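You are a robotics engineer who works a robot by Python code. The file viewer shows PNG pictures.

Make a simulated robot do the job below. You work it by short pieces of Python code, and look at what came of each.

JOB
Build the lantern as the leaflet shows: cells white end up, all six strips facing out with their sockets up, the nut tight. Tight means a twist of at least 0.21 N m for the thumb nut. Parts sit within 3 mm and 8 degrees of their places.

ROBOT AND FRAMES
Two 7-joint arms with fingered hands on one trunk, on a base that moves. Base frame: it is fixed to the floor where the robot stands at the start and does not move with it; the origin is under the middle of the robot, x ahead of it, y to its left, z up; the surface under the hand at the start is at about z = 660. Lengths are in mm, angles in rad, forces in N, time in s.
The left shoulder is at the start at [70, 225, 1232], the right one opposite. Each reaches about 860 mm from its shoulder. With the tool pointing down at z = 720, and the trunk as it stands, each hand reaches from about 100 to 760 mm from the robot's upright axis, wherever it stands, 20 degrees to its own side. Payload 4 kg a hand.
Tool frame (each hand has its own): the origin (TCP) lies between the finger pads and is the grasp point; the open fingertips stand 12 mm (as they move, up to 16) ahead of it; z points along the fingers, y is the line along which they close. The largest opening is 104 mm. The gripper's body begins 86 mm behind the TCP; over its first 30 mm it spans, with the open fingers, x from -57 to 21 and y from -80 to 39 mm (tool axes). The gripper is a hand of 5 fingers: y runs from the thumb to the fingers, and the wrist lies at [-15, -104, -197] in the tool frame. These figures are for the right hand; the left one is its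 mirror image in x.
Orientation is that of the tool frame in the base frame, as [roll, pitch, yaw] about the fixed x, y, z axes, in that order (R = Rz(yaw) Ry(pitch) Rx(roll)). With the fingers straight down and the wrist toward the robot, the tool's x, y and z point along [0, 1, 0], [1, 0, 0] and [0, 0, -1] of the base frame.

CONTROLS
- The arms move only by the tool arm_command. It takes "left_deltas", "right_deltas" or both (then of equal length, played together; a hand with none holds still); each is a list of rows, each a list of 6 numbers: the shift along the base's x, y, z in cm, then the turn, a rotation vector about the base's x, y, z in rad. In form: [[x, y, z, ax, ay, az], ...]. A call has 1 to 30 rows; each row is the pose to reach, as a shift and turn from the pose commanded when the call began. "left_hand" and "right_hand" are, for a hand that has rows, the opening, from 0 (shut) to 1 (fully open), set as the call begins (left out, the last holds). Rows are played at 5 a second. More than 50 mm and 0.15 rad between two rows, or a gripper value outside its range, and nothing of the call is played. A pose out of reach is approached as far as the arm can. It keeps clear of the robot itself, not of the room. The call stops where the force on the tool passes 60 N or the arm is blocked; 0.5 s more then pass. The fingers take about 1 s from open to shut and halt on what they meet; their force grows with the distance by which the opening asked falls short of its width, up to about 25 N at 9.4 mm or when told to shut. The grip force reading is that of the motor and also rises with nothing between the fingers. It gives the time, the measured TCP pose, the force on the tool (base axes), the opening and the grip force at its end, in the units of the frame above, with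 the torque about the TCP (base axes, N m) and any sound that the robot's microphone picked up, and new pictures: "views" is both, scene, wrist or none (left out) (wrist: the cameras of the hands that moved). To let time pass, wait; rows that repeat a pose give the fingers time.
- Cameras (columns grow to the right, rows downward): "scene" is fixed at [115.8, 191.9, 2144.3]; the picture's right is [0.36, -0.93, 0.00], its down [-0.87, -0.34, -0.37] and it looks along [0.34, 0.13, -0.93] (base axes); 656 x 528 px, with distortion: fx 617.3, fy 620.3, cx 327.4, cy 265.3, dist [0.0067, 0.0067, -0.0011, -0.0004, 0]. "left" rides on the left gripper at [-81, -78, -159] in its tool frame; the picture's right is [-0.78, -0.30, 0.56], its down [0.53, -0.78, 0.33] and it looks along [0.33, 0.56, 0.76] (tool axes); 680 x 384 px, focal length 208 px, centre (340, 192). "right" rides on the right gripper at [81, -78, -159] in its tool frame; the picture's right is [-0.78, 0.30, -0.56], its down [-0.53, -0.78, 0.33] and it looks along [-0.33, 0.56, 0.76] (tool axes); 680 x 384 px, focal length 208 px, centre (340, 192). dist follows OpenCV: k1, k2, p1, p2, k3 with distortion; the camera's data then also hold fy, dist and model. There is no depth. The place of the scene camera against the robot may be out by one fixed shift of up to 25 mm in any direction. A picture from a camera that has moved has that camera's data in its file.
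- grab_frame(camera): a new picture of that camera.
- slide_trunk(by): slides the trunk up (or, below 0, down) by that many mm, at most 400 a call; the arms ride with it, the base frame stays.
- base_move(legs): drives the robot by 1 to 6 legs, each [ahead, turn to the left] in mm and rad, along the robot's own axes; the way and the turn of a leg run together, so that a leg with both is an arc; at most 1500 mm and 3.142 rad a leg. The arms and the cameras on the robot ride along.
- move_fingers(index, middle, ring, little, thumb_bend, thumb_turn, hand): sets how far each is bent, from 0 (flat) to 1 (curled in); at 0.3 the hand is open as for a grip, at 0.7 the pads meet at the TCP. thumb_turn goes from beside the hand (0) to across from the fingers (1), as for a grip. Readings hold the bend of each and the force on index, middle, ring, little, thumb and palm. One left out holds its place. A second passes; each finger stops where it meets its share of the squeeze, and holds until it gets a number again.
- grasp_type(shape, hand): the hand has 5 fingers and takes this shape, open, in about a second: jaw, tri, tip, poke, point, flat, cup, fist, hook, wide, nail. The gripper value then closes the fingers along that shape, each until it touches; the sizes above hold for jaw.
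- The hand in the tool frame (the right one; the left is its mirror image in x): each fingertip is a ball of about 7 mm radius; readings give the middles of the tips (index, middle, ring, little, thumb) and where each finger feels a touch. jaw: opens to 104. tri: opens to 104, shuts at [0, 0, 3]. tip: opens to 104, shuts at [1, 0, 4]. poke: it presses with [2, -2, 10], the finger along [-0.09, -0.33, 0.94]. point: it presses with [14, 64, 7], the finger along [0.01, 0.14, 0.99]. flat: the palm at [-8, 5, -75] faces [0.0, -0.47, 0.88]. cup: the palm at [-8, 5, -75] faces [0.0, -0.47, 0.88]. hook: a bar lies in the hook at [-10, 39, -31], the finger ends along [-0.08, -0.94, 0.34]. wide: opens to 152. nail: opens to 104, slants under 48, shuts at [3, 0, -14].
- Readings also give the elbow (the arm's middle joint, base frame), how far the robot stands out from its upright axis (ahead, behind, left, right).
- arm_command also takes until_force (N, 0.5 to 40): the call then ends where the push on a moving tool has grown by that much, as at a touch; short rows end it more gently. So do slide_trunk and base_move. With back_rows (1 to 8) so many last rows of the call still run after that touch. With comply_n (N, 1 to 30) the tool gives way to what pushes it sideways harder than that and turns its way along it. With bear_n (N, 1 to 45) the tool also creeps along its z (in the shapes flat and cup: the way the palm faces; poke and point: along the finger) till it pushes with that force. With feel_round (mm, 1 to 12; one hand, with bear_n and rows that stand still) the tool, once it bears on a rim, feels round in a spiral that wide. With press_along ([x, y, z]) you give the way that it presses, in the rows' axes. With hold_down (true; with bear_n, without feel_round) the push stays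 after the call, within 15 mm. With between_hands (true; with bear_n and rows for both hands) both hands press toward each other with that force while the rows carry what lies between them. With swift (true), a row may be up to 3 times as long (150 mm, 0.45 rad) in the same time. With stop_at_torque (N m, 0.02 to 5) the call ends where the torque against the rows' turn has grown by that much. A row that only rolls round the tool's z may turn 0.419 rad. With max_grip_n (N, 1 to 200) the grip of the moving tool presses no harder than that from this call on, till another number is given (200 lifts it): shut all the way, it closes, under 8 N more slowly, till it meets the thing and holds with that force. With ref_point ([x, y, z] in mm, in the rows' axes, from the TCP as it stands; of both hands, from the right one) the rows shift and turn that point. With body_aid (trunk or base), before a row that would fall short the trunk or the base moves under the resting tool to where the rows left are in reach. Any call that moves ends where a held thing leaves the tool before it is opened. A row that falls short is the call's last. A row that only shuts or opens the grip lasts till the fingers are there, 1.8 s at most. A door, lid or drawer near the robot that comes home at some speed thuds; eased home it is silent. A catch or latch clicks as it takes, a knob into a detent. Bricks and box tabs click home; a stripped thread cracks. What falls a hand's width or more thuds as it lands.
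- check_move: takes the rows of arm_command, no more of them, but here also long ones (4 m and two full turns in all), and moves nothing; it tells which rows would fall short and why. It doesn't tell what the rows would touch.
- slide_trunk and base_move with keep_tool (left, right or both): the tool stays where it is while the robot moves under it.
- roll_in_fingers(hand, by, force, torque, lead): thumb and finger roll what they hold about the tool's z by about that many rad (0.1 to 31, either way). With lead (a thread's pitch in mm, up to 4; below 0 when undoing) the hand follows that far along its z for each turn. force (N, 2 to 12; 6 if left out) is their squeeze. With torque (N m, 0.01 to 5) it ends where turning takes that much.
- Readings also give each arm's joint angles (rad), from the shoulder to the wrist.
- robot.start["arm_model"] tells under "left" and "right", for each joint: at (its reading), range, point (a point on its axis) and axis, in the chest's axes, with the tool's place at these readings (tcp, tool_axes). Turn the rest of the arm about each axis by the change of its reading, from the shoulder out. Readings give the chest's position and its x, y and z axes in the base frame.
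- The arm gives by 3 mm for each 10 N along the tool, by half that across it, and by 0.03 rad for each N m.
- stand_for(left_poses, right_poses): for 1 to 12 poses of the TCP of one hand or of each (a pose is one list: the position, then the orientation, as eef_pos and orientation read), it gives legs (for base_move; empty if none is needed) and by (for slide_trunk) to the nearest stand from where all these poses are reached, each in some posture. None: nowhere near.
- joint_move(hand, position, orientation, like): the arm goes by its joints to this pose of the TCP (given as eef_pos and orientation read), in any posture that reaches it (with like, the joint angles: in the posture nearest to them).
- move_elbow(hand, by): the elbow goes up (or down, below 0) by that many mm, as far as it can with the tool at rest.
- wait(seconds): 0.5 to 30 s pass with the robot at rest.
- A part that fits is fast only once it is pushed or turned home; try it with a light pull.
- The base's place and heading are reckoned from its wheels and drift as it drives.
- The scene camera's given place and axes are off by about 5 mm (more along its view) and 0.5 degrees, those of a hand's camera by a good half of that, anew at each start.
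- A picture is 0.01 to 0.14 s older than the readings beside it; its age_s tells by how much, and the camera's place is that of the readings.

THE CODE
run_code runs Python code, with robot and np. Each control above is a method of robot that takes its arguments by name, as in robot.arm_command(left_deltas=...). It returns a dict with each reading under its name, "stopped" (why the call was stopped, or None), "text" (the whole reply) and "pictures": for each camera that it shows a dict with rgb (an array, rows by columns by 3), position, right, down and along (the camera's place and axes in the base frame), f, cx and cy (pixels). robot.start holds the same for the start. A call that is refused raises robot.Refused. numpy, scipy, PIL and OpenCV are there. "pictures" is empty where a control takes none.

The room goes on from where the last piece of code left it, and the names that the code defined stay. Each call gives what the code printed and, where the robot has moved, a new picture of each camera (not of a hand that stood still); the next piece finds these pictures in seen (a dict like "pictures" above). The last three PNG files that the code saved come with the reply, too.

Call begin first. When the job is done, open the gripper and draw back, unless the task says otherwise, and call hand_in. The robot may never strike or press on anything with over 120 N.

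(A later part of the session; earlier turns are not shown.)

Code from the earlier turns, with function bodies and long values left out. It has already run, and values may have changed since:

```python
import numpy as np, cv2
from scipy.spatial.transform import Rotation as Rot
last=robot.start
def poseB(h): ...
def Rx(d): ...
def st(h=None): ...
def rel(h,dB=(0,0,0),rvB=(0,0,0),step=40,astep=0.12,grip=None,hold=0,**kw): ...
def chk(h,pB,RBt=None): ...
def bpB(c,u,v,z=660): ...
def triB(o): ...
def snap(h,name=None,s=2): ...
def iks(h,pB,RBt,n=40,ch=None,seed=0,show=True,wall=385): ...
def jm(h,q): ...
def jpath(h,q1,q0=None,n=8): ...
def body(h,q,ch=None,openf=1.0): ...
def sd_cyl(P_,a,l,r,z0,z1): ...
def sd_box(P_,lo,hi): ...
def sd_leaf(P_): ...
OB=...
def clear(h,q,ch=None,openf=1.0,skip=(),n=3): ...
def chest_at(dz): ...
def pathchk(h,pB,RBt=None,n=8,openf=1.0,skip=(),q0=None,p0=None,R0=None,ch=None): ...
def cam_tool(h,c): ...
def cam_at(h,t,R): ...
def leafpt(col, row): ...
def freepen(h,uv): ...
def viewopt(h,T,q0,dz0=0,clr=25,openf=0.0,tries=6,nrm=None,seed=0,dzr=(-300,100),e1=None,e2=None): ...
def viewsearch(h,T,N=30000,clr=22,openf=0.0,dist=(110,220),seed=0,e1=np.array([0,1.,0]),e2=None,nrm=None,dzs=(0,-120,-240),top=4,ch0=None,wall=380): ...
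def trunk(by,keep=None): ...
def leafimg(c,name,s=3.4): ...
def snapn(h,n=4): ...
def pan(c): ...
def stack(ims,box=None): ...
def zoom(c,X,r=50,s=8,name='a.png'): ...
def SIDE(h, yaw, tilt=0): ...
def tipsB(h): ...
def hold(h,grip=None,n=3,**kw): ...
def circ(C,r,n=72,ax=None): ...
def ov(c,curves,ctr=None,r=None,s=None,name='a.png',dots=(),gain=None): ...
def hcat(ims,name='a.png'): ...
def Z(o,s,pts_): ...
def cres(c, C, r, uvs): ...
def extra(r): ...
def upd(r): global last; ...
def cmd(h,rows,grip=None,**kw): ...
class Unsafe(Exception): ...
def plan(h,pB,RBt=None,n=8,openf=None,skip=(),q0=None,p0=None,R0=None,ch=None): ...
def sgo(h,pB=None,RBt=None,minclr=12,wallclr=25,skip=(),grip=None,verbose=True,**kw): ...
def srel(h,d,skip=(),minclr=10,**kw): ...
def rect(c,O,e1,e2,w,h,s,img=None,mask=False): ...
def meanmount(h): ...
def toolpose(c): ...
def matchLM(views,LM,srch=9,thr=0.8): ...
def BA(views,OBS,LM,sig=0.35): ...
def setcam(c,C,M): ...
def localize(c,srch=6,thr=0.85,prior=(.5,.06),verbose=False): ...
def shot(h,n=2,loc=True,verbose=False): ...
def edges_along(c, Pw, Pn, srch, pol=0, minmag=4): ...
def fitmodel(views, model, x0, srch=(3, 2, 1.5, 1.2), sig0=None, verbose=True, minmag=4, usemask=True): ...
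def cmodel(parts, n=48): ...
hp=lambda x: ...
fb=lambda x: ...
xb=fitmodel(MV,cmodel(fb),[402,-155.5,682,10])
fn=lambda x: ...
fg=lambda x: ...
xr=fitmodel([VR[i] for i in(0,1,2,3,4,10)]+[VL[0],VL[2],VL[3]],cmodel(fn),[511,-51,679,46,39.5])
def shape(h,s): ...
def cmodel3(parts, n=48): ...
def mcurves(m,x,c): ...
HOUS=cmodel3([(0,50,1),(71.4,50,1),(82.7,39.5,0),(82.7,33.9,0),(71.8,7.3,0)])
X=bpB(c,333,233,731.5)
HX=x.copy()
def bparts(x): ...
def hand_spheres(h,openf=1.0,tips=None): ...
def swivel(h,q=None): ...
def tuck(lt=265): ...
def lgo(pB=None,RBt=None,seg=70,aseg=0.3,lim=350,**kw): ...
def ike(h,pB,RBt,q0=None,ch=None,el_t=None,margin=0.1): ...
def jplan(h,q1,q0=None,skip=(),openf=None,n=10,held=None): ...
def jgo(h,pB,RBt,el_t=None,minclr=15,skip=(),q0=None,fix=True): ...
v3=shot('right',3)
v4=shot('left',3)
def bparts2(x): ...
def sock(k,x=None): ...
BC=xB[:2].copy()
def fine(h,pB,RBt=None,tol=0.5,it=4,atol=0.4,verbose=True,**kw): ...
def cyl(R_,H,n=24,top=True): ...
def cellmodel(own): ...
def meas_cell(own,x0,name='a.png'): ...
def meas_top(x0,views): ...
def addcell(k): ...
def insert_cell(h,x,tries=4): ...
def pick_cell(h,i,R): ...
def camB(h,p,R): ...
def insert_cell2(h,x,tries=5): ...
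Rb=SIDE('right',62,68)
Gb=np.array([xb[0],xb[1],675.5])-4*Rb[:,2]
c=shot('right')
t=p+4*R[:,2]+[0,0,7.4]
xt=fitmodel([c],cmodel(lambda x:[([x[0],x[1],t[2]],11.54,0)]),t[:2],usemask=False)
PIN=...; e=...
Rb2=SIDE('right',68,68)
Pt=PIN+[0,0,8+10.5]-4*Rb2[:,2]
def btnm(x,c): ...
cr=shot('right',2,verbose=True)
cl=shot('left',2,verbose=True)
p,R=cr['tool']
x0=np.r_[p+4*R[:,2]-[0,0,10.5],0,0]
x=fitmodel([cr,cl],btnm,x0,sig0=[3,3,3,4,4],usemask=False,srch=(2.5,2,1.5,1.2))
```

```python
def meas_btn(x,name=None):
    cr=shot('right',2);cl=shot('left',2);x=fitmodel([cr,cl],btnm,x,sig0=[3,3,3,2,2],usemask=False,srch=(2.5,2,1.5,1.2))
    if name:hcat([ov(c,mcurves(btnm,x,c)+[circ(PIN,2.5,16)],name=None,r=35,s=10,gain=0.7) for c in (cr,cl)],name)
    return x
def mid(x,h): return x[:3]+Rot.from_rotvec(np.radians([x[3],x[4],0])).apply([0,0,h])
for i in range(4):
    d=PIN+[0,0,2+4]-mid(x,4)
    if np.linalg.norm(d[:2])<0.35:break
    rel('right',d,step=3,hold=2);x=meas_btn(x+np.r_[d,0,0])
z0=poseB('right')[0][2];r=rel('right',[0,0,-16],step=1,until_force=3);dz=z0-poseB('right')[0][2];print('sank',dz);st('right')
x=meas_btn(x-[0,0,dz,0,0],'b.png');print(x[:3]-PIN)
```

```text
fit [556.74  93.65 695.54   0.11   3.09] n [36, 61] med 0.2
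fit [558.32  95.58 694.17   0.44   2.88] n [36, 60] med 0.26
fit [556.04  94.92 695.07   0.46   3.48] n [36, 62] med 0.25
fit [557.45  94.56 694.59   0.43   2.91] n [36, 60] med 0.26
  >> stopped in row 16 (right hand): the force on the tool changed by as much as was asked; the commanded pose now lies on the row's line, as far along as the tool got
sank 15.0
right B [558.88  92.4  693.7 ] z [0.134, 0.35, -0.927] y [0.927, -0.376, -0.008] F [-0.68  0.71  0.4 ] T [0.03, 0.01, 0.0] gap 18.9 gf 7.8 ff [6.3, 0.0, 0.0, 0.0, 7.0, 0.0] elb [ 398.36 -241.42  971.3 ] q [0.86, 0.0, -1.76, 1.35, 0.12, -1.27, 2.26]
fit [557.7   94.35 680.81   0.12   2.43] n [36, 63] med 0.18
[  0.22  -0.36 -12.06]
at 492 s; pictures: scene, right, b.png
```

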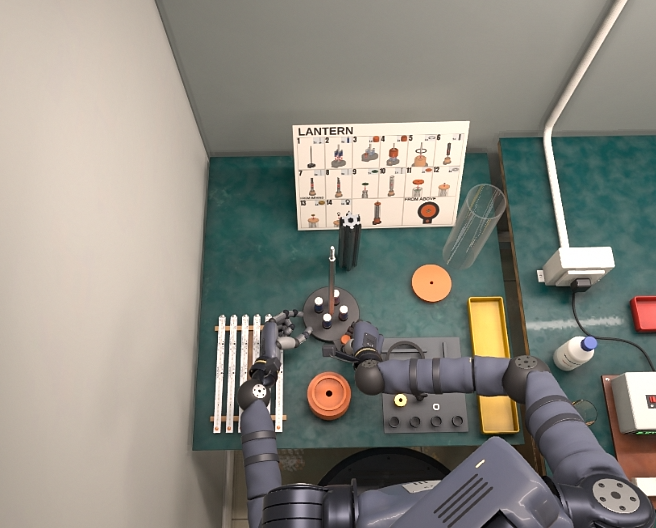

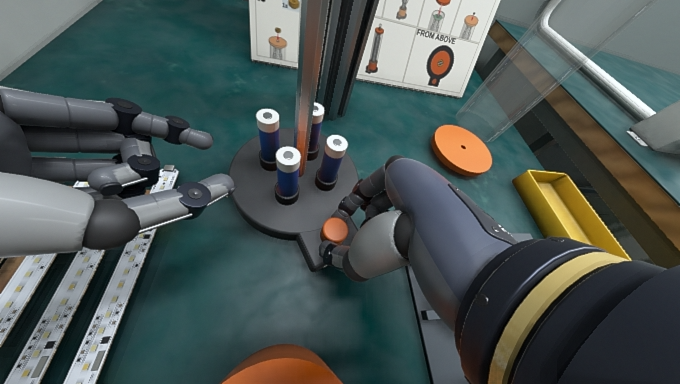

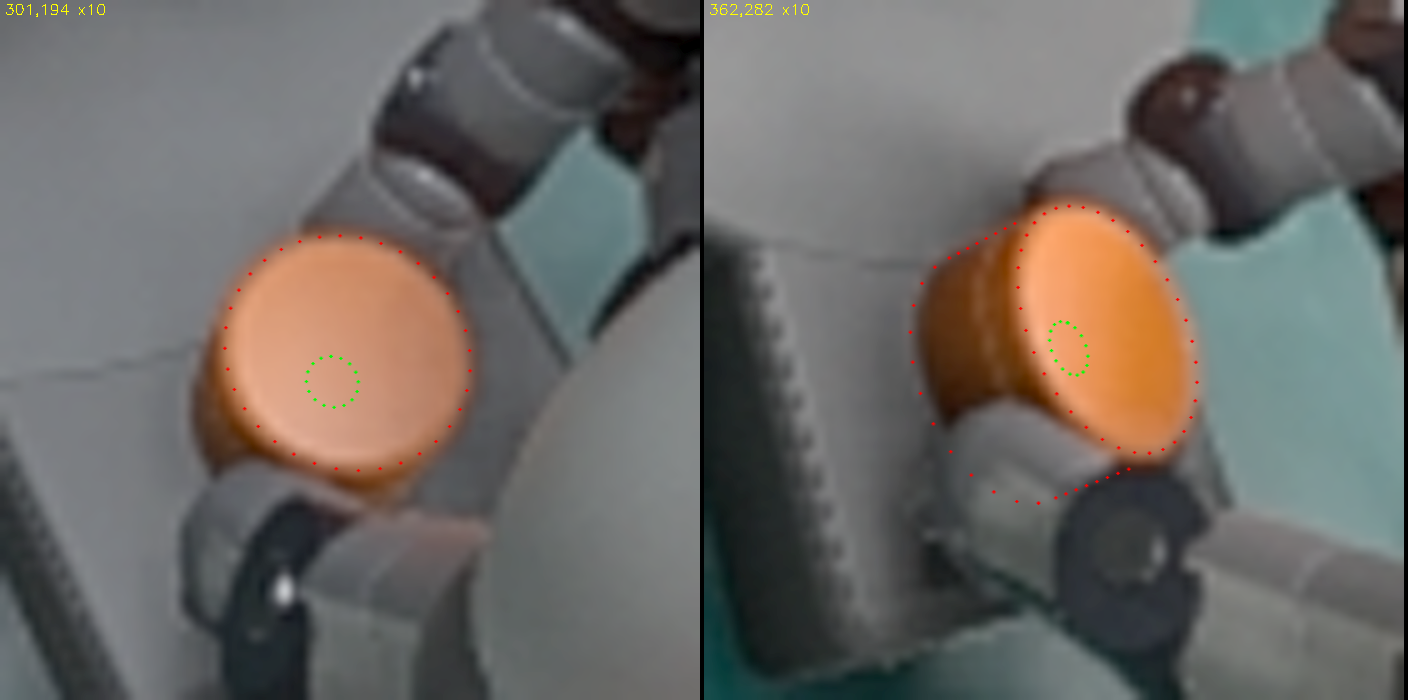

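```python
hold('right',0.33,4);rel('right',[0,0,30],step=8);OB['btn']=lambda P_:sd_cyl(P_,557.5,94.7,12,660,699)
sgo('right',[520,60,800],Rb2,minclr=5)
jgo('left',[640,270,850],SIDE('left',-45,25))
cr=shot('right',2);cl=shot('left',2);x=fitmodel([cr,cl],btnm,x,sig0=[3,3,3,2,2],usemask=False)
Rh=SIDE('right',90,66);Gh=np.array([HX[0],HX[1],738.8])-4*Rh[:,2]
chk('right',Gh,Rh)
sgo('right',Gh+[0,0,50],Rh,grip=1.0);st('right');print(last['right_fingertips'])
c=shot('right',2,verbose=True);xh2=fitmodel([c,cr],HOUS,HX,sig0=[3,3,1,1,1],usemask=False)
```

```text
right [519.4  60.  800.6] elb [ 419. -290. 1003.] [(68, 'housing', 34), (89, 'sock0', 6)]
left [640.5 270.7 850.2] elb [133. 258. 866.] plan [140. 249. 863.] [(34, 'sock3', 34, 0.1), (39, 'sock2', 6, 0.1)]
fit [557.79  94.4  680.07  -0.36   1.64] n [36, 0] med 0.1
every row is in reach
right [424.1 135.7 789.2] elb [ 415. -251.  989.] [(38, 'housing', 6), (110, 'btn', 6)]
right B [424.12 135.72 789.2 ] z [-0.004, 0.407, -0.913] y [1.0, 0.001, -0.004] F [-0.02  0.22  0.  ] T [0.01, 0.04, 0.04] gap 99.8 gf 0.0 ff [0.0, 0.0, 0.0, 0.0, 0.1, 0.0] elb [ 415.44 -250.62  989.2 ] q [0.94, 0.03, -1.83, 1.87, 0.14, -1.45, 2.14]
[[0.5, 54.4, 3.0], [-9.1, -4.2, -47.0], [-24.5, -6.2, -55.0], [-35.9, -8.6, -62.4], [0.6, -59.3, 2.3]]
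loc n 44 med 0.07 shift [-0.75 -0.05  0.38  0.02 -0.07 -0.05]
fit [422.66 137.96 659.89  -1.01   0.41] n [142, 106] med 0.14
at 499 s; pictures: scene, right, left
```

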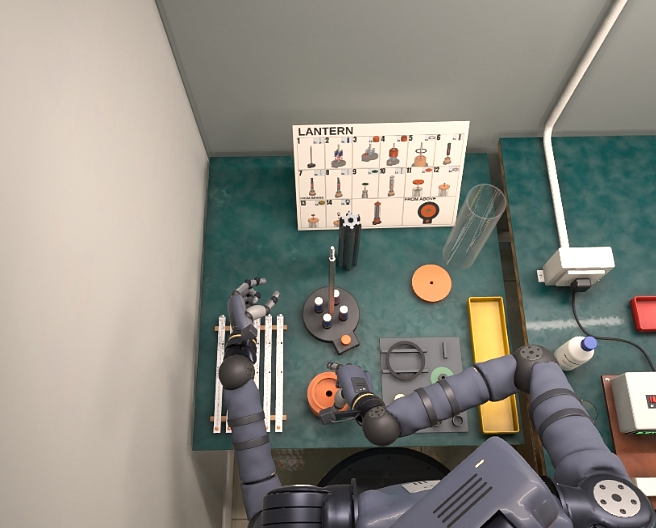

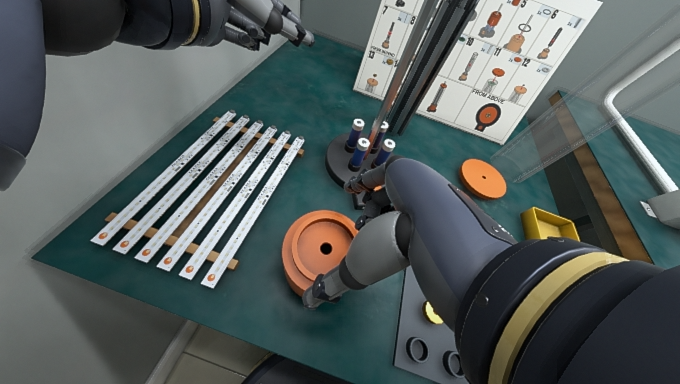

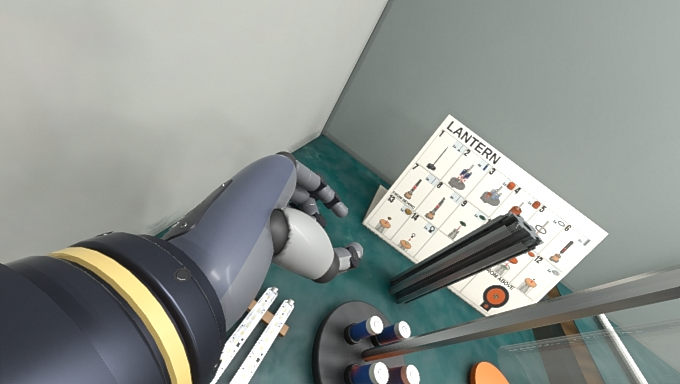

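```python
Hc=np.array([422.6,138.9,739.2]);Gh=Hc-4*Rh[:,2];OB.pop('housing')
fine('right',Gh+[0,0,14],Rh,tol=1,it=2,verbose=False);fine('right',Gh,Rh,tol=0.7,atol=0.7,it=3,until_force=3)
hold('right',0.0,6,max_grip_n=14);st('right');print(last['right_fingertips'],last.get('right_touch'))
rel('right',[0,0,12],step=4,hold=2);st('right')
xs=[]
for i in range(2):
    c=shot('right',2);xs.append(fitmodel([c],HOUS,[422.6,138.9,671.7,0,0],sig0=[4,4,4,4,4],usemask=False));upd(robot.wait(seconds=2))
print(last['right_finger_gap'],last['right_finger forces'],last.get('right_touch'))
ov(c,mcurves(HOUS,xs[-1],c),s=6,name='b.png');
```

```text
fine [ -0.22  -0.06 -14.3 ] [-0.07  0.21  0.1 ] 33
 fine [ 0.41 -0.44  0.45] [-0.11  0.19  0.07] 33
 fine [-0.36  0.86 -0.73] [ 0.39 -0.34 -0.49] 31
 fine [-0.47 -0.45  0.62] [-0.1   0.2   0.07] 34
right B [424.01 139.12 743.2 ] z [0.004, 0.407, -0.913] y [1.0, -0.002, 0.003] F [-1.55 -0.88  0.8 ] T [-0.01, 0.04, -0.02] gap 81.3 gf 13.7 ff [11.2, 0.0, 0.0, 0.0, 11.6, 0.0] elb [ 398.81 -253.18  971.8 ] q [0.87, 0.03, -1.88, 1.75, 0.05, -1.35, 2.17]
[[0.0, 46.7, 4.5], [-8.7, -4.0, -56.4], [-25.3, -5.5, -63.3], [-36.2, -6.3, -69.8], [-0.3, -42.0, 4.1]] [[-2.2, 48.3, 8.4], None, None, None, [-4.3, -45.2, 11.4]]
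right B [423.71 137.62 754.8 ] z [0.004, 0.409, -0.913] y [1.0, 0.001, 0.005] F [ 0.79 -0.97 -2.  ] T [-0.02, 0.01, 0.0] gap 81.3 gf 13.8 ff [10.8, 0.1, 0.0, 0.1, 11.2, 0.0] elb [ 403.98 -251.41  976.6 ] q [0.89, 0.03, -1.88, 1.78, 0.07, -1.38, 2.16]
fit [428.29 139.32 660.65   0.57  -0.48] n [92] med 0.33
fit [428.44 139.35 660.83   0.49  -0.68] n [88] med 0.28
81.2 [11.9, 0.0, 0.1, 0.1, 10.6, 0.0] [[0.4, 44.2, 6.1], None, None, None, [-6.3, -44.7, 10.7]]
at 510 s; pictures: scene, right, b.png
```

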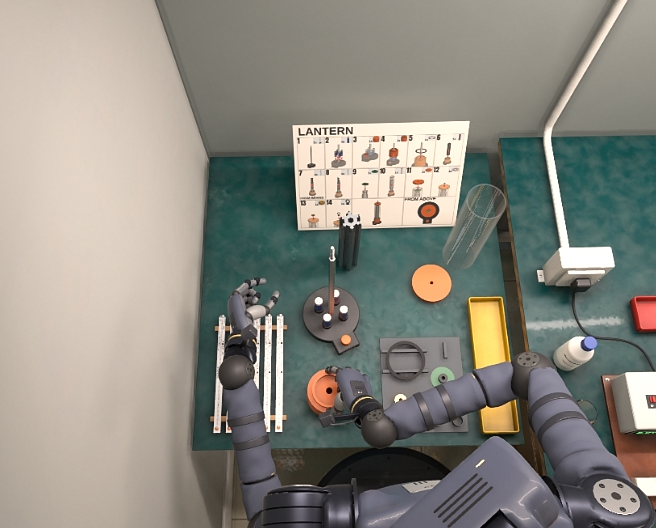

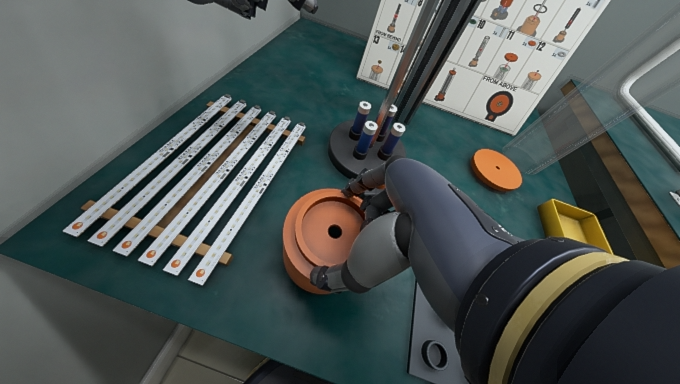

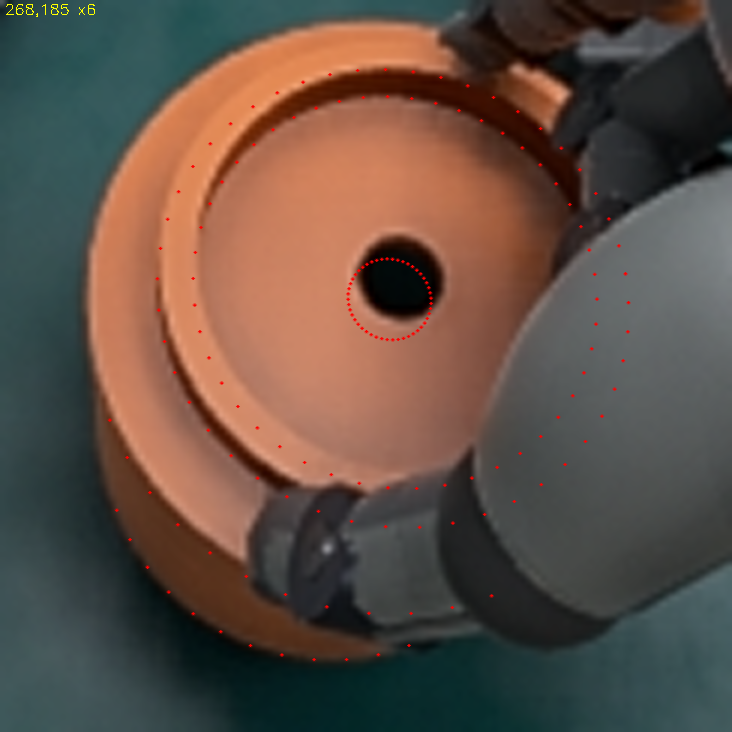

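```python
jgo('left',[560,250,800],SIDE('left',-85,45))
c=shot('right',2);cl=shot('left',2,verbose=True)
X=bpB(c,334.8,231.3,743.3);print(X)
x=fitmodel([c,cl],HOUS,[X[0],X[1],671.5,0,0],sig0=[4,4,4,4,4],usemask=False,srch=(2,2,1.5,1.2))
hcat([ov(v,mcurves(HOUS,x,v),s=5,name=None) for v in(c,cl)],'b.png');print(tipsB('right')[[0,4]])
```

```text
Traceback (most recent call last):
  File "code107", line 2, in <module>
    jgo('left',[560,250,800],SIDE('left',-85,45))
    ~~~^^^^^^^^^^^^^^^^^^^^^^^^^^^^^^^^^^^^^^^^^^
  File "code83", line 21, in jgo
    if bad or e>3: raise Unsafe(f'{h} jgo ikerr {e:.1f} q {q} elb {el.round()} {w[:3]}')
                   ^^^^^^^^^^^^^^^^^^^^^^^^^^^^^^^^^^^^^^^^^^^^^^^^^^^^^^^^^^^^^^^^^^^^^
Unsafe: left jgo ikerr 0.0 q [ 0.    0.16  0.51  1.76  1.01 -1.38 -0.07] elb [173. 251. 865.] [(21, 'wall', 65, 1.0), (103, 'sock2', 6, 0.8), (107, 'sock3', 6, 1.0)]
at 510 s; pictures: none, as the robot has not moved
```

```python
c=shot('right',3)
X=bpB(c,334.8,231.3,743.3);print(X)
x=fitmodel([c],HOUS,[X[0],X[1],671.5,0,0],sig0=[4,4,4,4,4],usemask=False,srch=(2,2,1.5,1.2))
ov(c,mcurves(HOUS,x,c),s=6,name='b.png');print(tipsB('right')[[0,4]])
```

```text
[427.24 138.47 743.3 ]
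fit [427.64 141.09 670.79   2.32  -0.16] n [137] med 0.11
[[470.87 139.58 750.39]
 [381.27 138.71 751.66]]
at 510 s; pictures: b.png
```

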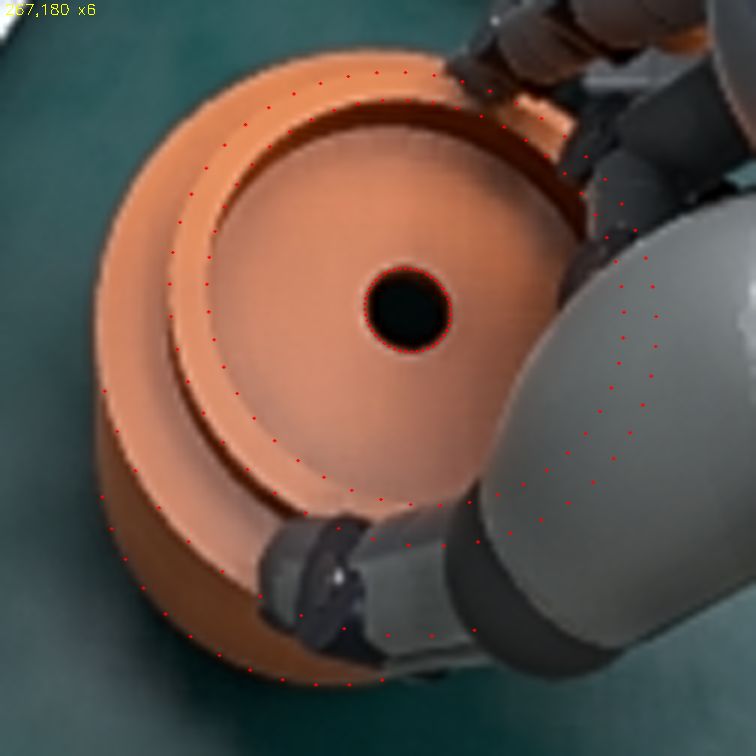

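```python
def inhand(c,x):
    p,R=c['tool'];return R.T@(mid(x,78)-p),np.degrees(Rot.from_matrix(R.T@Rot.from_rotvec(np.radians([x[3],x[4],0])).as_matrix()).apply([0,0,1]))
print(inhand(c,x))
for k in range(2):
    rel('right',[0,-25,8],step=12);rel('right',[25,0,-8],step=12);rel('right',[-25,25,0],step=12);upd(robot.wait(seconds=2))
    c=shot('right',2);x=fitmodel([c],HOUS,x,sig0=[4,4,4,4,4],usemask=False,srch=(2.5,2,1.5,1.2));print(inhand(c,x),last['right_finger_gap'],last['right_finger forces'])
cl=shot('left',2);sc=shot('scene',2)
```

```text
(array([-1.62,  4.24,  5.87]), array([ 21.27,   0.08, -53.2 ]))
fit [427.76 140.96 671.22   2.58  -0.08] n [139] med 0.11
(array([-2.  ,  4.51,  5.48]), array([ 21.04,   0.16, -53.29])) 79.4 [11.6, 0.0, 0.0, 0.0, 10.3, 0.0]
fit [426.36 141.65 672.35   3.21   0.06] n [137] med 0.14
(array([-1.48,  4.52,  5.49]), array([ 20.45,   0.26, -53.52])) 79.3 [11.9, 0.0, 0.1, 0.0, 10.4, 0.1]
at 520 s; pictures: scene
```

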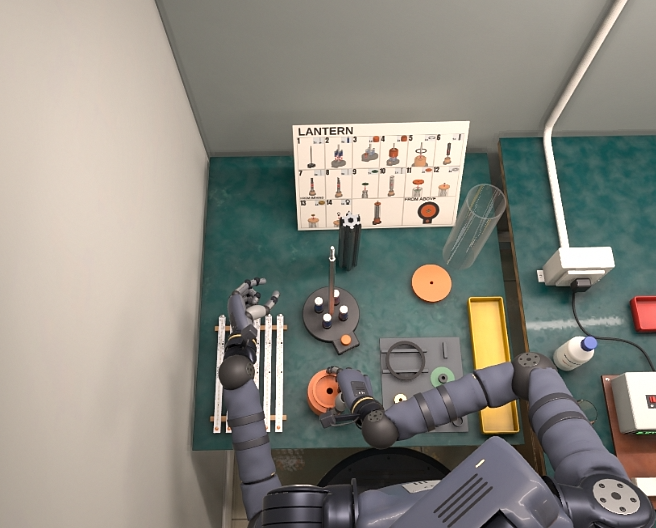

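```python
srel('right',[0,0,40],step=15)
trunk(130);print(clear('left',last['left_joint angles']))
Rh2=Rx(-3)@Rh
sgo('right',[520,90,960],Rh2,step=20);sgo('right',[535,100,1195],Rh2,step=20)
jgo('left',[690,260,1020],SIDE('left',-50,5))
cr=shot('right',2,verbose=True);cl=shot('left',2,verbose=True);sc=shot('scene',2);print(last['right_finger_gap'],last['right_finger forces'])
ln=np.array([[*BC,z] for z in(1000,1043,1096)])
hcat([ov(v,[ln],dots=[ln],s=6,r=50,name=None) for v in(cl,sc)],'b.png')
```

```text
trunk None 1317.8
[(85, 'wall', 65), (87, 'rod', 34), (207, 'core', 34)]
right [519.7  89.9 960.3] elb [ 442. -303. 1168.] [(53, 'rod', 2), (183, 'core', 6)]
right [ 536.2   99.7 1194.1] elb [ 480. -279. 1291.] [(100, 'rod', 6), (315, 'wall', 51)]
left [ 690.1  260.1 1020.3] elb [184. 260. 997.] plan [188. 250. 997.] [(67, 'wall', 65, 1.0), (101, 'rod', 34, 0.4)]
loc n 11 med 0.11 shift [-0.16 -0.14  0.23 -0.01  0.01 -0.04]
loc n 36 med 0.11 shift [-0.23  0.26 -0.11 -0.01  0.03  0.02]
79.7 [10.9, 0.0, 0.0, 0.0, 10.8, 0.1]
at 530 s; pictures: scene, right, left, b.png
```

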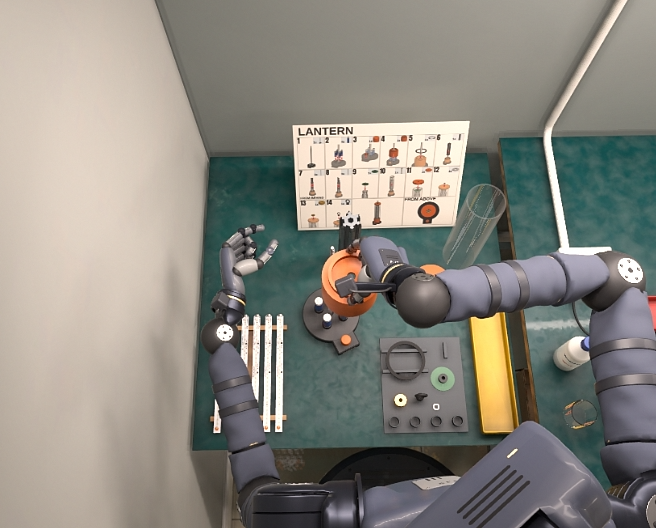

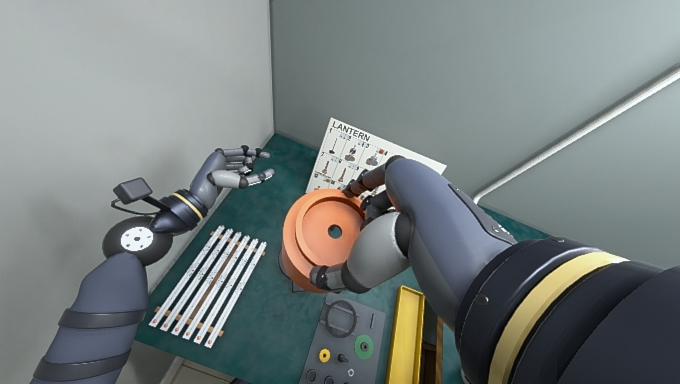

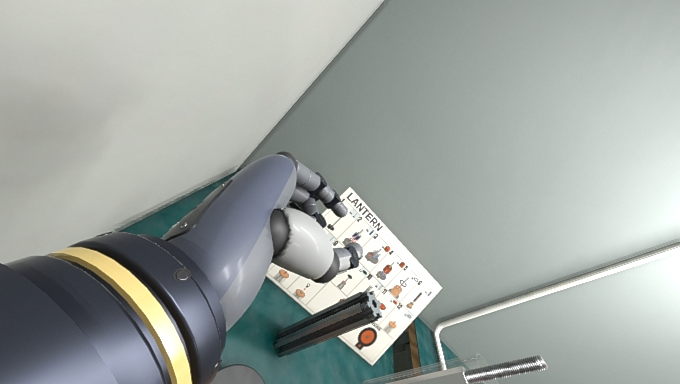

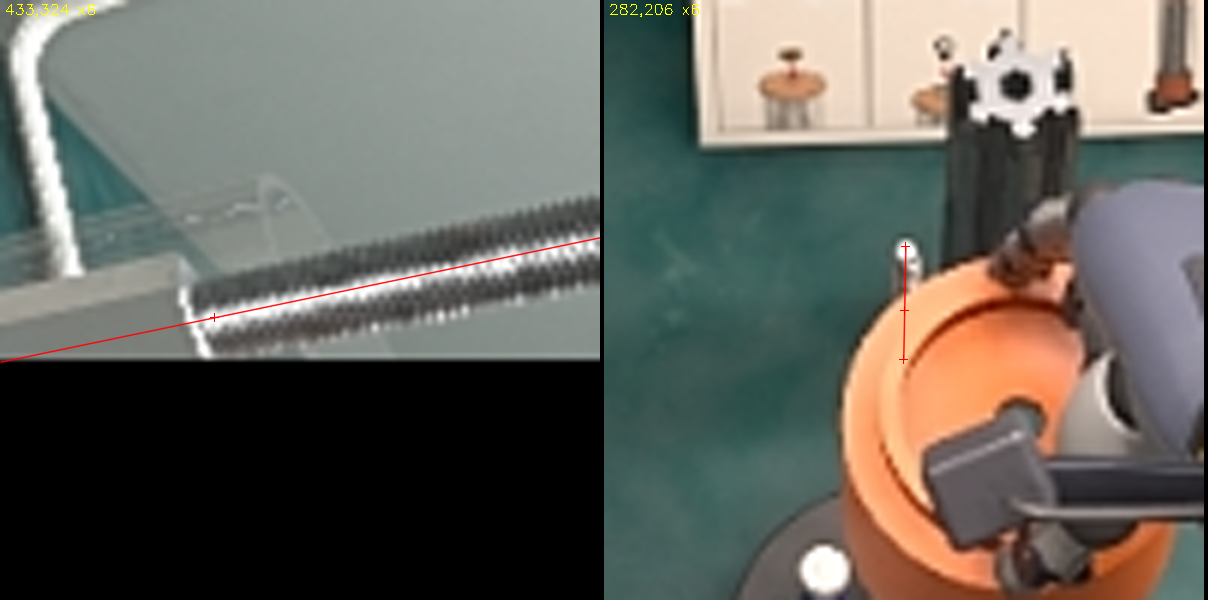

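```python
def predict(c,IH,h):
    p,R=c['tool'];ax=R@np.radians(IH[1]);ax/=np.linalg.norm(ax);o=p+R@IH[0]-ax*h
    return np.r_[o,np.degrees(-np.arcsin(ax[1])),np.degrees(np.arcsin(ax[0]))]
IH=inhand(c,x)
def meas_h(extra=()):
    c=shot('right',2);x=fitmodel([c]+list(extra),HOUS,predict(c,IH,78),sig0=[2,2,2,3,3],usemask=False,srch=(2.5,2,1.5,1.2));return c,x
c,x=meas_h();print(mid(x,72))
d=np.r_[BC,1112+72]-mid(x,72);srel('right',d,step=15,hold=1,skip=['rod'])
for i in range(3):
    c,x=meas_h();d=np.r_[BC,1108+72]-mid(x,72);print(d)
    if np.linalg.norm(d[:2])<0.7:break
    rel('right',d,hold=1)
r=rel('right',[0,0,-70],step=8,until_force=2.5);c,x=meas_h();print(mid(x,72)-[*BC,0])
d=np.r_[BC-mid(x,72)[:2],0];rel('right',d,hold=1)
r=rel('right',[0,0,-32],step=3,until_force=2.5);c,x=meas_h();print(mid(x,72)-[*BC,0]);st('right')
ov(c,mcurves(HOUS,x,c),s=6,name='b.png');
```

```text
fit [ 540.51  100.74 1110.41    0.82   -0.13] n [139] med 0.12
[ 540.35   99.72 1182.4 ]
fit [ 629.37  131.23 1113.38    1.36    0.16] n [150] med 0.13
[ 1.26 -0.54 -5.35]
fit [ 630.28  131.25 1108.78    1.32    0.05] n [145] med 0.13
[ 0.49 -0.61 -0.76]
fit [ 631.05  130.29 1106.08    1.29    0.12] n [153] med 0.14
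[-0.37  0.31  1.94]
fit [ 630.04  129.18 1037.96    1.19    0.09] n [150] med 0.13
[  -0.68   -1.29 1109.94]
fit [ 632.09  130.81 1005.76    1.2    -0.2 ] n [138] med 0.14
[   1.01    0.32 1077.74]
right B [ 628.03  130.53 1089.7 ] z [-0.004, 0.358, -0.934] y [1.0, -0.0, -0.004] F [ 0.45  0.03 -1.2 ] T [0.02, 0.01, -0.01] gap 78.7 gf 14.1 ff [11.0, 0.0, 0.0, 0.0, 10.6, 0.0] elb [ 473.82 -259.87 1242.5 ] q [1.33, 0.05, -1.45, 1.56, 0.7, -1.3, 1.65]
at 540 s; pictures: scene, right, b.png
```

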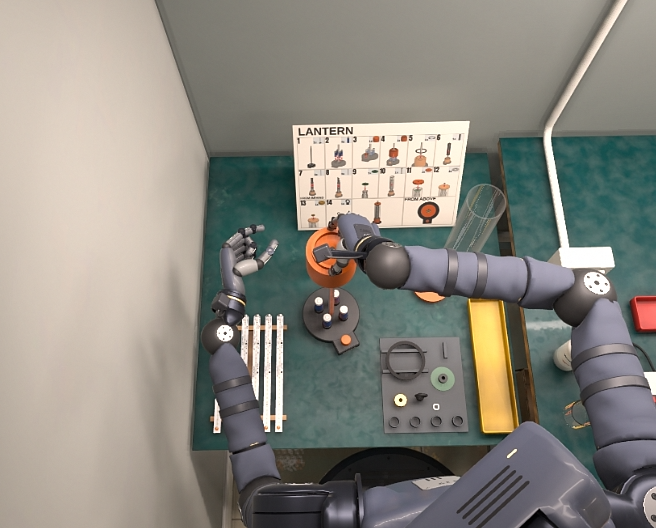

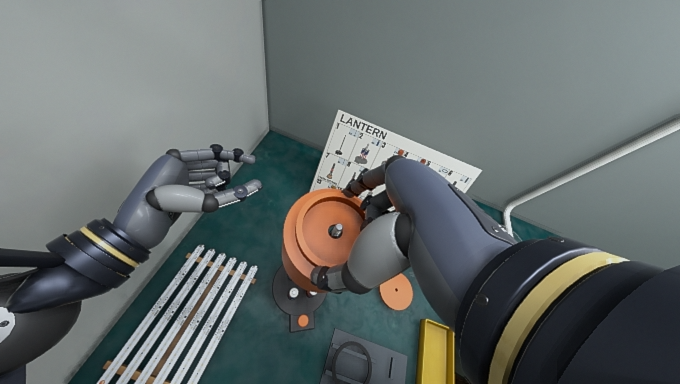

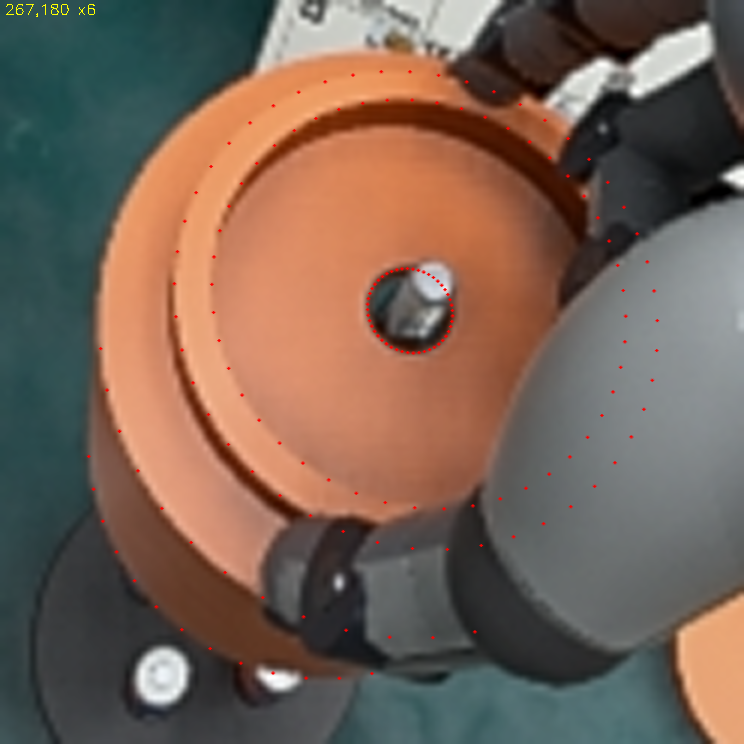

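```python
def center_h(tol=0.6):
    for i in range(3):
        c,x=meas_h();d=np.r_[BC-mid(x,72)[:2],0]
        if np.linalg.norm(d)<tol:break
        rel('right',d,hold=1)
    return c,x
def down(h,dz,step=6,f=3.0):
    p,R=poseB(h);q,e,el,w=plan(h,p-[0,0,dz],R,skip=['rod','base','sock0','sock1','sock2','sock3','btn','lant'],n=3)
    if e>3 or w[0][0]<10 or any(x[0]<25 for x in w if x[1] in('wall','bottle','psu')):raise Unsafe(str((e,w[:3])))
    r=rel(h,[0,0,-dz],step=step,until_force=f)
    if r['stopped'] or 'out of reach' in r['text']:st(h);raise Unsafe('contact')
down('right',22);center_h();down('right',28,step=2)
center_h(1);down('right',50);center_h(1)
r=upd(robot.slide_trunk(by=-60,until_force=3));center_h(1)
r=upd(robot.slide_trunk(by=-60,until_force=3));center_h(1)
down('right',50);c,x=center_h(1);print(x);st('right')
```

```text
fit [631.9  130.23 983.87   1.17  -0.05] n [138] med 0.13
fit [630.31 131.28 983.82   1.45  -0.02] n [142] med 0.16
fit [630.79 131.3  983.65   1.35  -0.06] n [142] med 0.14
fit [631.09 129.73 955.35   1.48  -0.11] n [136] med 0.15
fit [631.64 130.49 954.44   0.65  -0.21] n [144] med 0.16
  >> stopped in row 5 (right hand): the held thing left the tool; the commanded pose is now the measured one
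right B [ 626.99  130.63 1020.2 ] z [-0.003, 0.358, -0.934] y [1.0, 0.001, -0.003] F [ 0.16 -0.39  0.7 ] T [-0.02, -0.01, 0.02] gap 24.5 gf 0.0 ff [0.0, 0.1, 0.1, 0.0, 0.0, 0.0] elb [ 459.43 -258.05 1204.4 ] q [1.22, 0.05, -1.52, 1.49, 0.58, -1.19, 1.68]
Traceback (most recent call last):
  File "code112", line 14, in <module>
    center_h(1);down('right',50);center_h(1)
                ~~~~^^^^^^^^^^^^
  File "code112", line 12, in down
    if r['stopped'] or 'out of reach' in r['text']:st(h);raise Unsafe('contact')
                                                         ^^^^^^^^^^^^^^^^^^^^^^^
Unsafe: contact
at 549 s; pictures: scene, right
```

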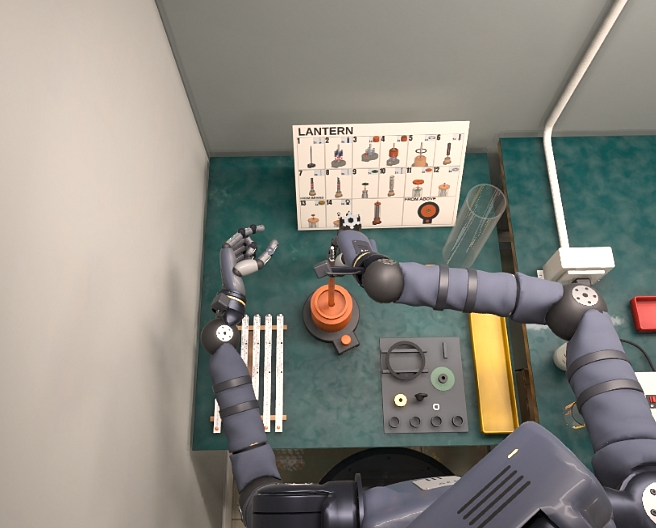

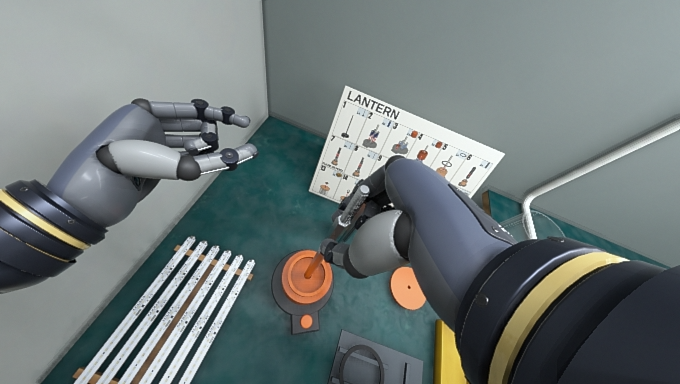

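```python
hold('right',0.4,3);srel('right',[0,-70,0],step=15,skip=['rod'])
sgo('right',[620,10,860],SIDE('right',80,50))
trunk(-80)
jgo('left',[620,235,790],SIDE('left',-50,30))
cr=shot('right',3,verbose=True);cl=shot('left',3,verbose=True)
x=fitmodel([cr,cl],HOUS,[*BC,680.7,0,0],sig0=[4,4,4,4,4],usemask=False,srch=(3,2,1.5,1.2))
xbt=fitmodel([cr,cl],cmodel(lambda x:[(x,11.54,0)]),[557.6,94.5,698.5],usemask=False)
hcat([ov(v,mcurves(HOUS,x,v)+[circ([*BC,680.7],70),circ(xbt,11.54,24)],s=5,name=None,gain=0.8) for v in(cr,cl)],'b.png')
```

```text
right [621.2   7.6 861.6] elb [ 358. -376. 1092.] [(106, 'rod', 34), (114, 'core', 2)]
trunk None 1241.3
left [619.4 235.  789.3] elb [122. 251. 918.] plan [123. 250. 918.] [(66, 'sock2', 34, 1.0), (71, 'wall', 65, 0.1)]
loc n 34 med 0.06 shift [ 0.4   0.51 -0.42  0.02  0.02 -0.04]
loc n 26 med 0.09 shift [-0.03 -0.08  0.4  -0.02 -0.03  0.01]
fit [631.16 128.3  682.38   0.04  -0.08] n [170, 170] med 0.14
fit [557.71  94.37 699.66] n [48, 15] med 0.06
at 556 s; pictures: scene, right, left, b.png
```

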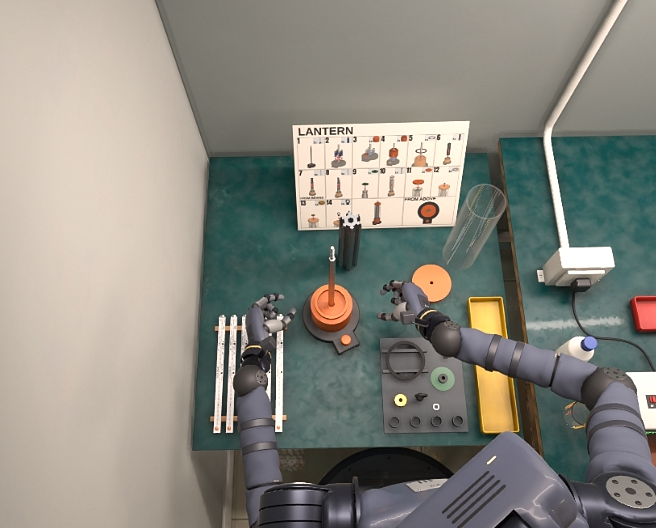

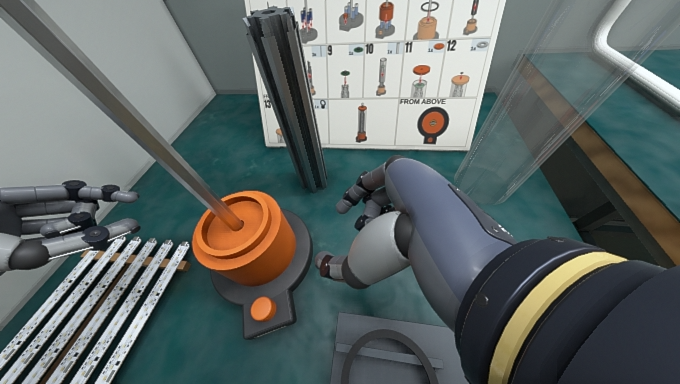

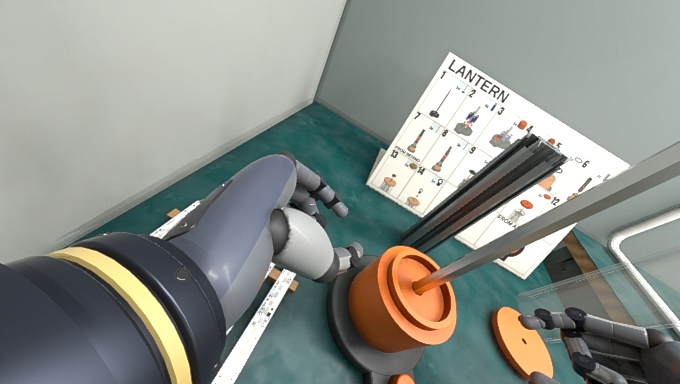

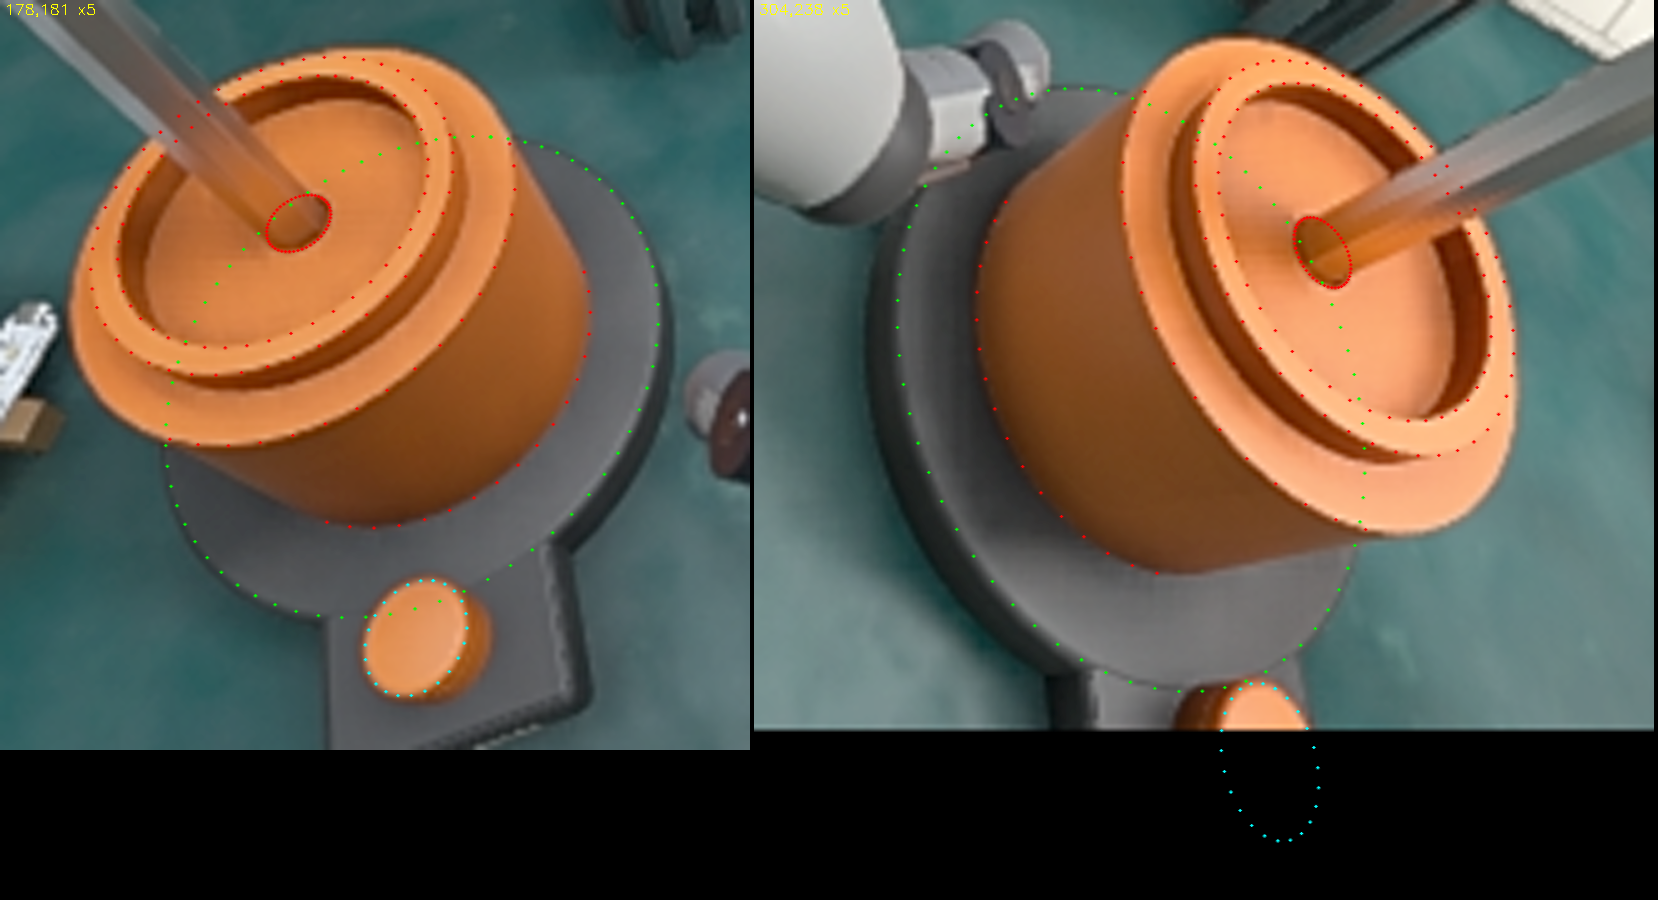

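```python
for k in range(4):OB.pop(f'sock{k}')
OB['lant']=lambda P_:sd_cyl(P_,BC[0],BC[1],50,660,765)
print(x);HZ=682.3
Rr=SIDE('right',90,69);RC=np.array([508.2,-49.7,676.0]);Gr=RC-3*Rr[:,2]
sgo('right',Gr+[0,0,45],Rr,grip=1.0)
r=upd(robot.move_fingers(index=0.25,thumb_bend=0.28,hand='right'));print(last['right_fingertips'],last['right_bend'])
c=fine('right',Gr+[0,0,16],Rr,tol=0.8,it=2)
ov(c,[circ(xr[:3],xr[3]),circ(xr[:3],xr[4])],dots=[tipsB('right')],r=75,s=5,name='b.png',gain=0.7);
```

```text
[631.16 128.3  682.38   0.04  -0.08]
right [509.3 -50.6 723.2] elb [ 337. -416. 1018.] [(52, 'table', 34), (80, 'psu', 64)]
[[6.4, 62.6, 0.8], [-9.1, -3.7, -47.5], [-23.3, -7.5, -55.7], [-36.0, -8.7, -61.7], [0.2, -61.1, 0.9]] [0.27, 0.93, 0.95, 0.96, 0.35, 0.97]
 fine [ -0.42   0.81 -28.23] [0.01 0.25 0.03] 30
 fine [-0.39 -0.41 -0.27] [ 0.05 -0.27 -0.04] 21
at 560 s; pictures: scene, right, b.png
```

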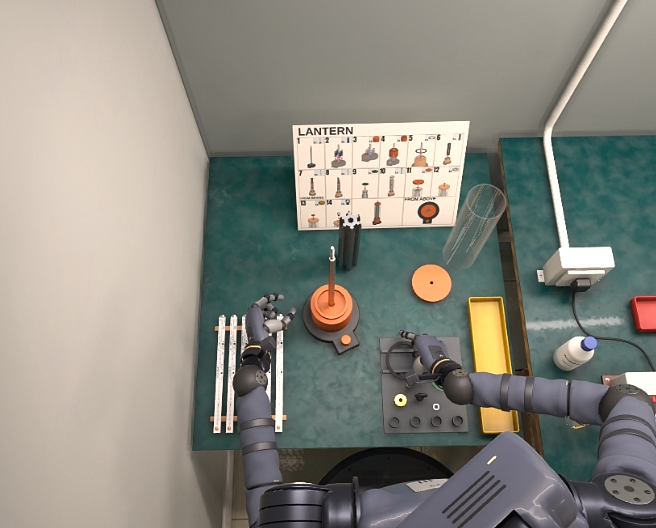

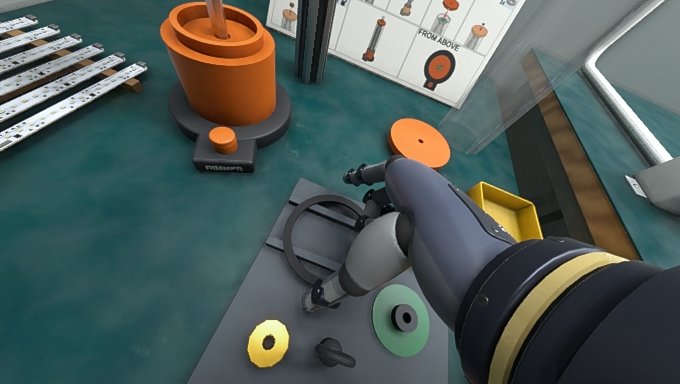

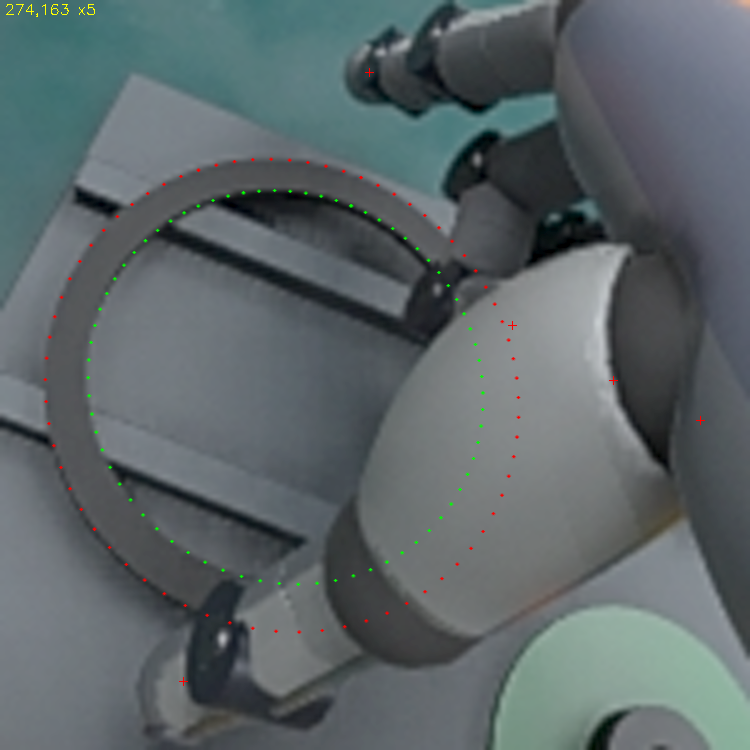

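```python
import inspect
st('right'); st('left')
c=shot('right'); cl=shot('left')
from PIL import Image
Image.fromarray(np.vstack([c['rgb'],cl['rgb']])).resize((1360,1536)).save('now1.png')
```

```text
right B [508.94 -48.72 695.1 ] z [-0.006, 0.358, -0.934] y [1.0, 0.002, -0.005] F [ 0.14  0.59 -0.8 ] T [0.0, 0.0, -0.01] gap 109.4 gf 0.1 ff [0.0, 0.1, 0.1, 0.0, 0.0, 0.0] elb [ 331.46 -403.99 1009.2 ] q [0.67, 0.52, -1.65, 1.65, -0.09, -0.84, 1.9]
left B [619.27 234.72 791.  ] z [0.561, -0.661, -0.498] y [0.763, 0.646, 0.003] F [-0.13 -0.05 -0.9 ] T [0.01, 0.01, -0.02] gap 29.1 gf 0.0 ff [0.0, 0.0, 0.1, 0.0, 0.0, 0.1] elb [121.6  250.68 918.1 ] q [-0.16, 0.17, 0.18, 1.63, 0.9, -0.45, 0.45]
at 560 s; pictures: now1.png
```

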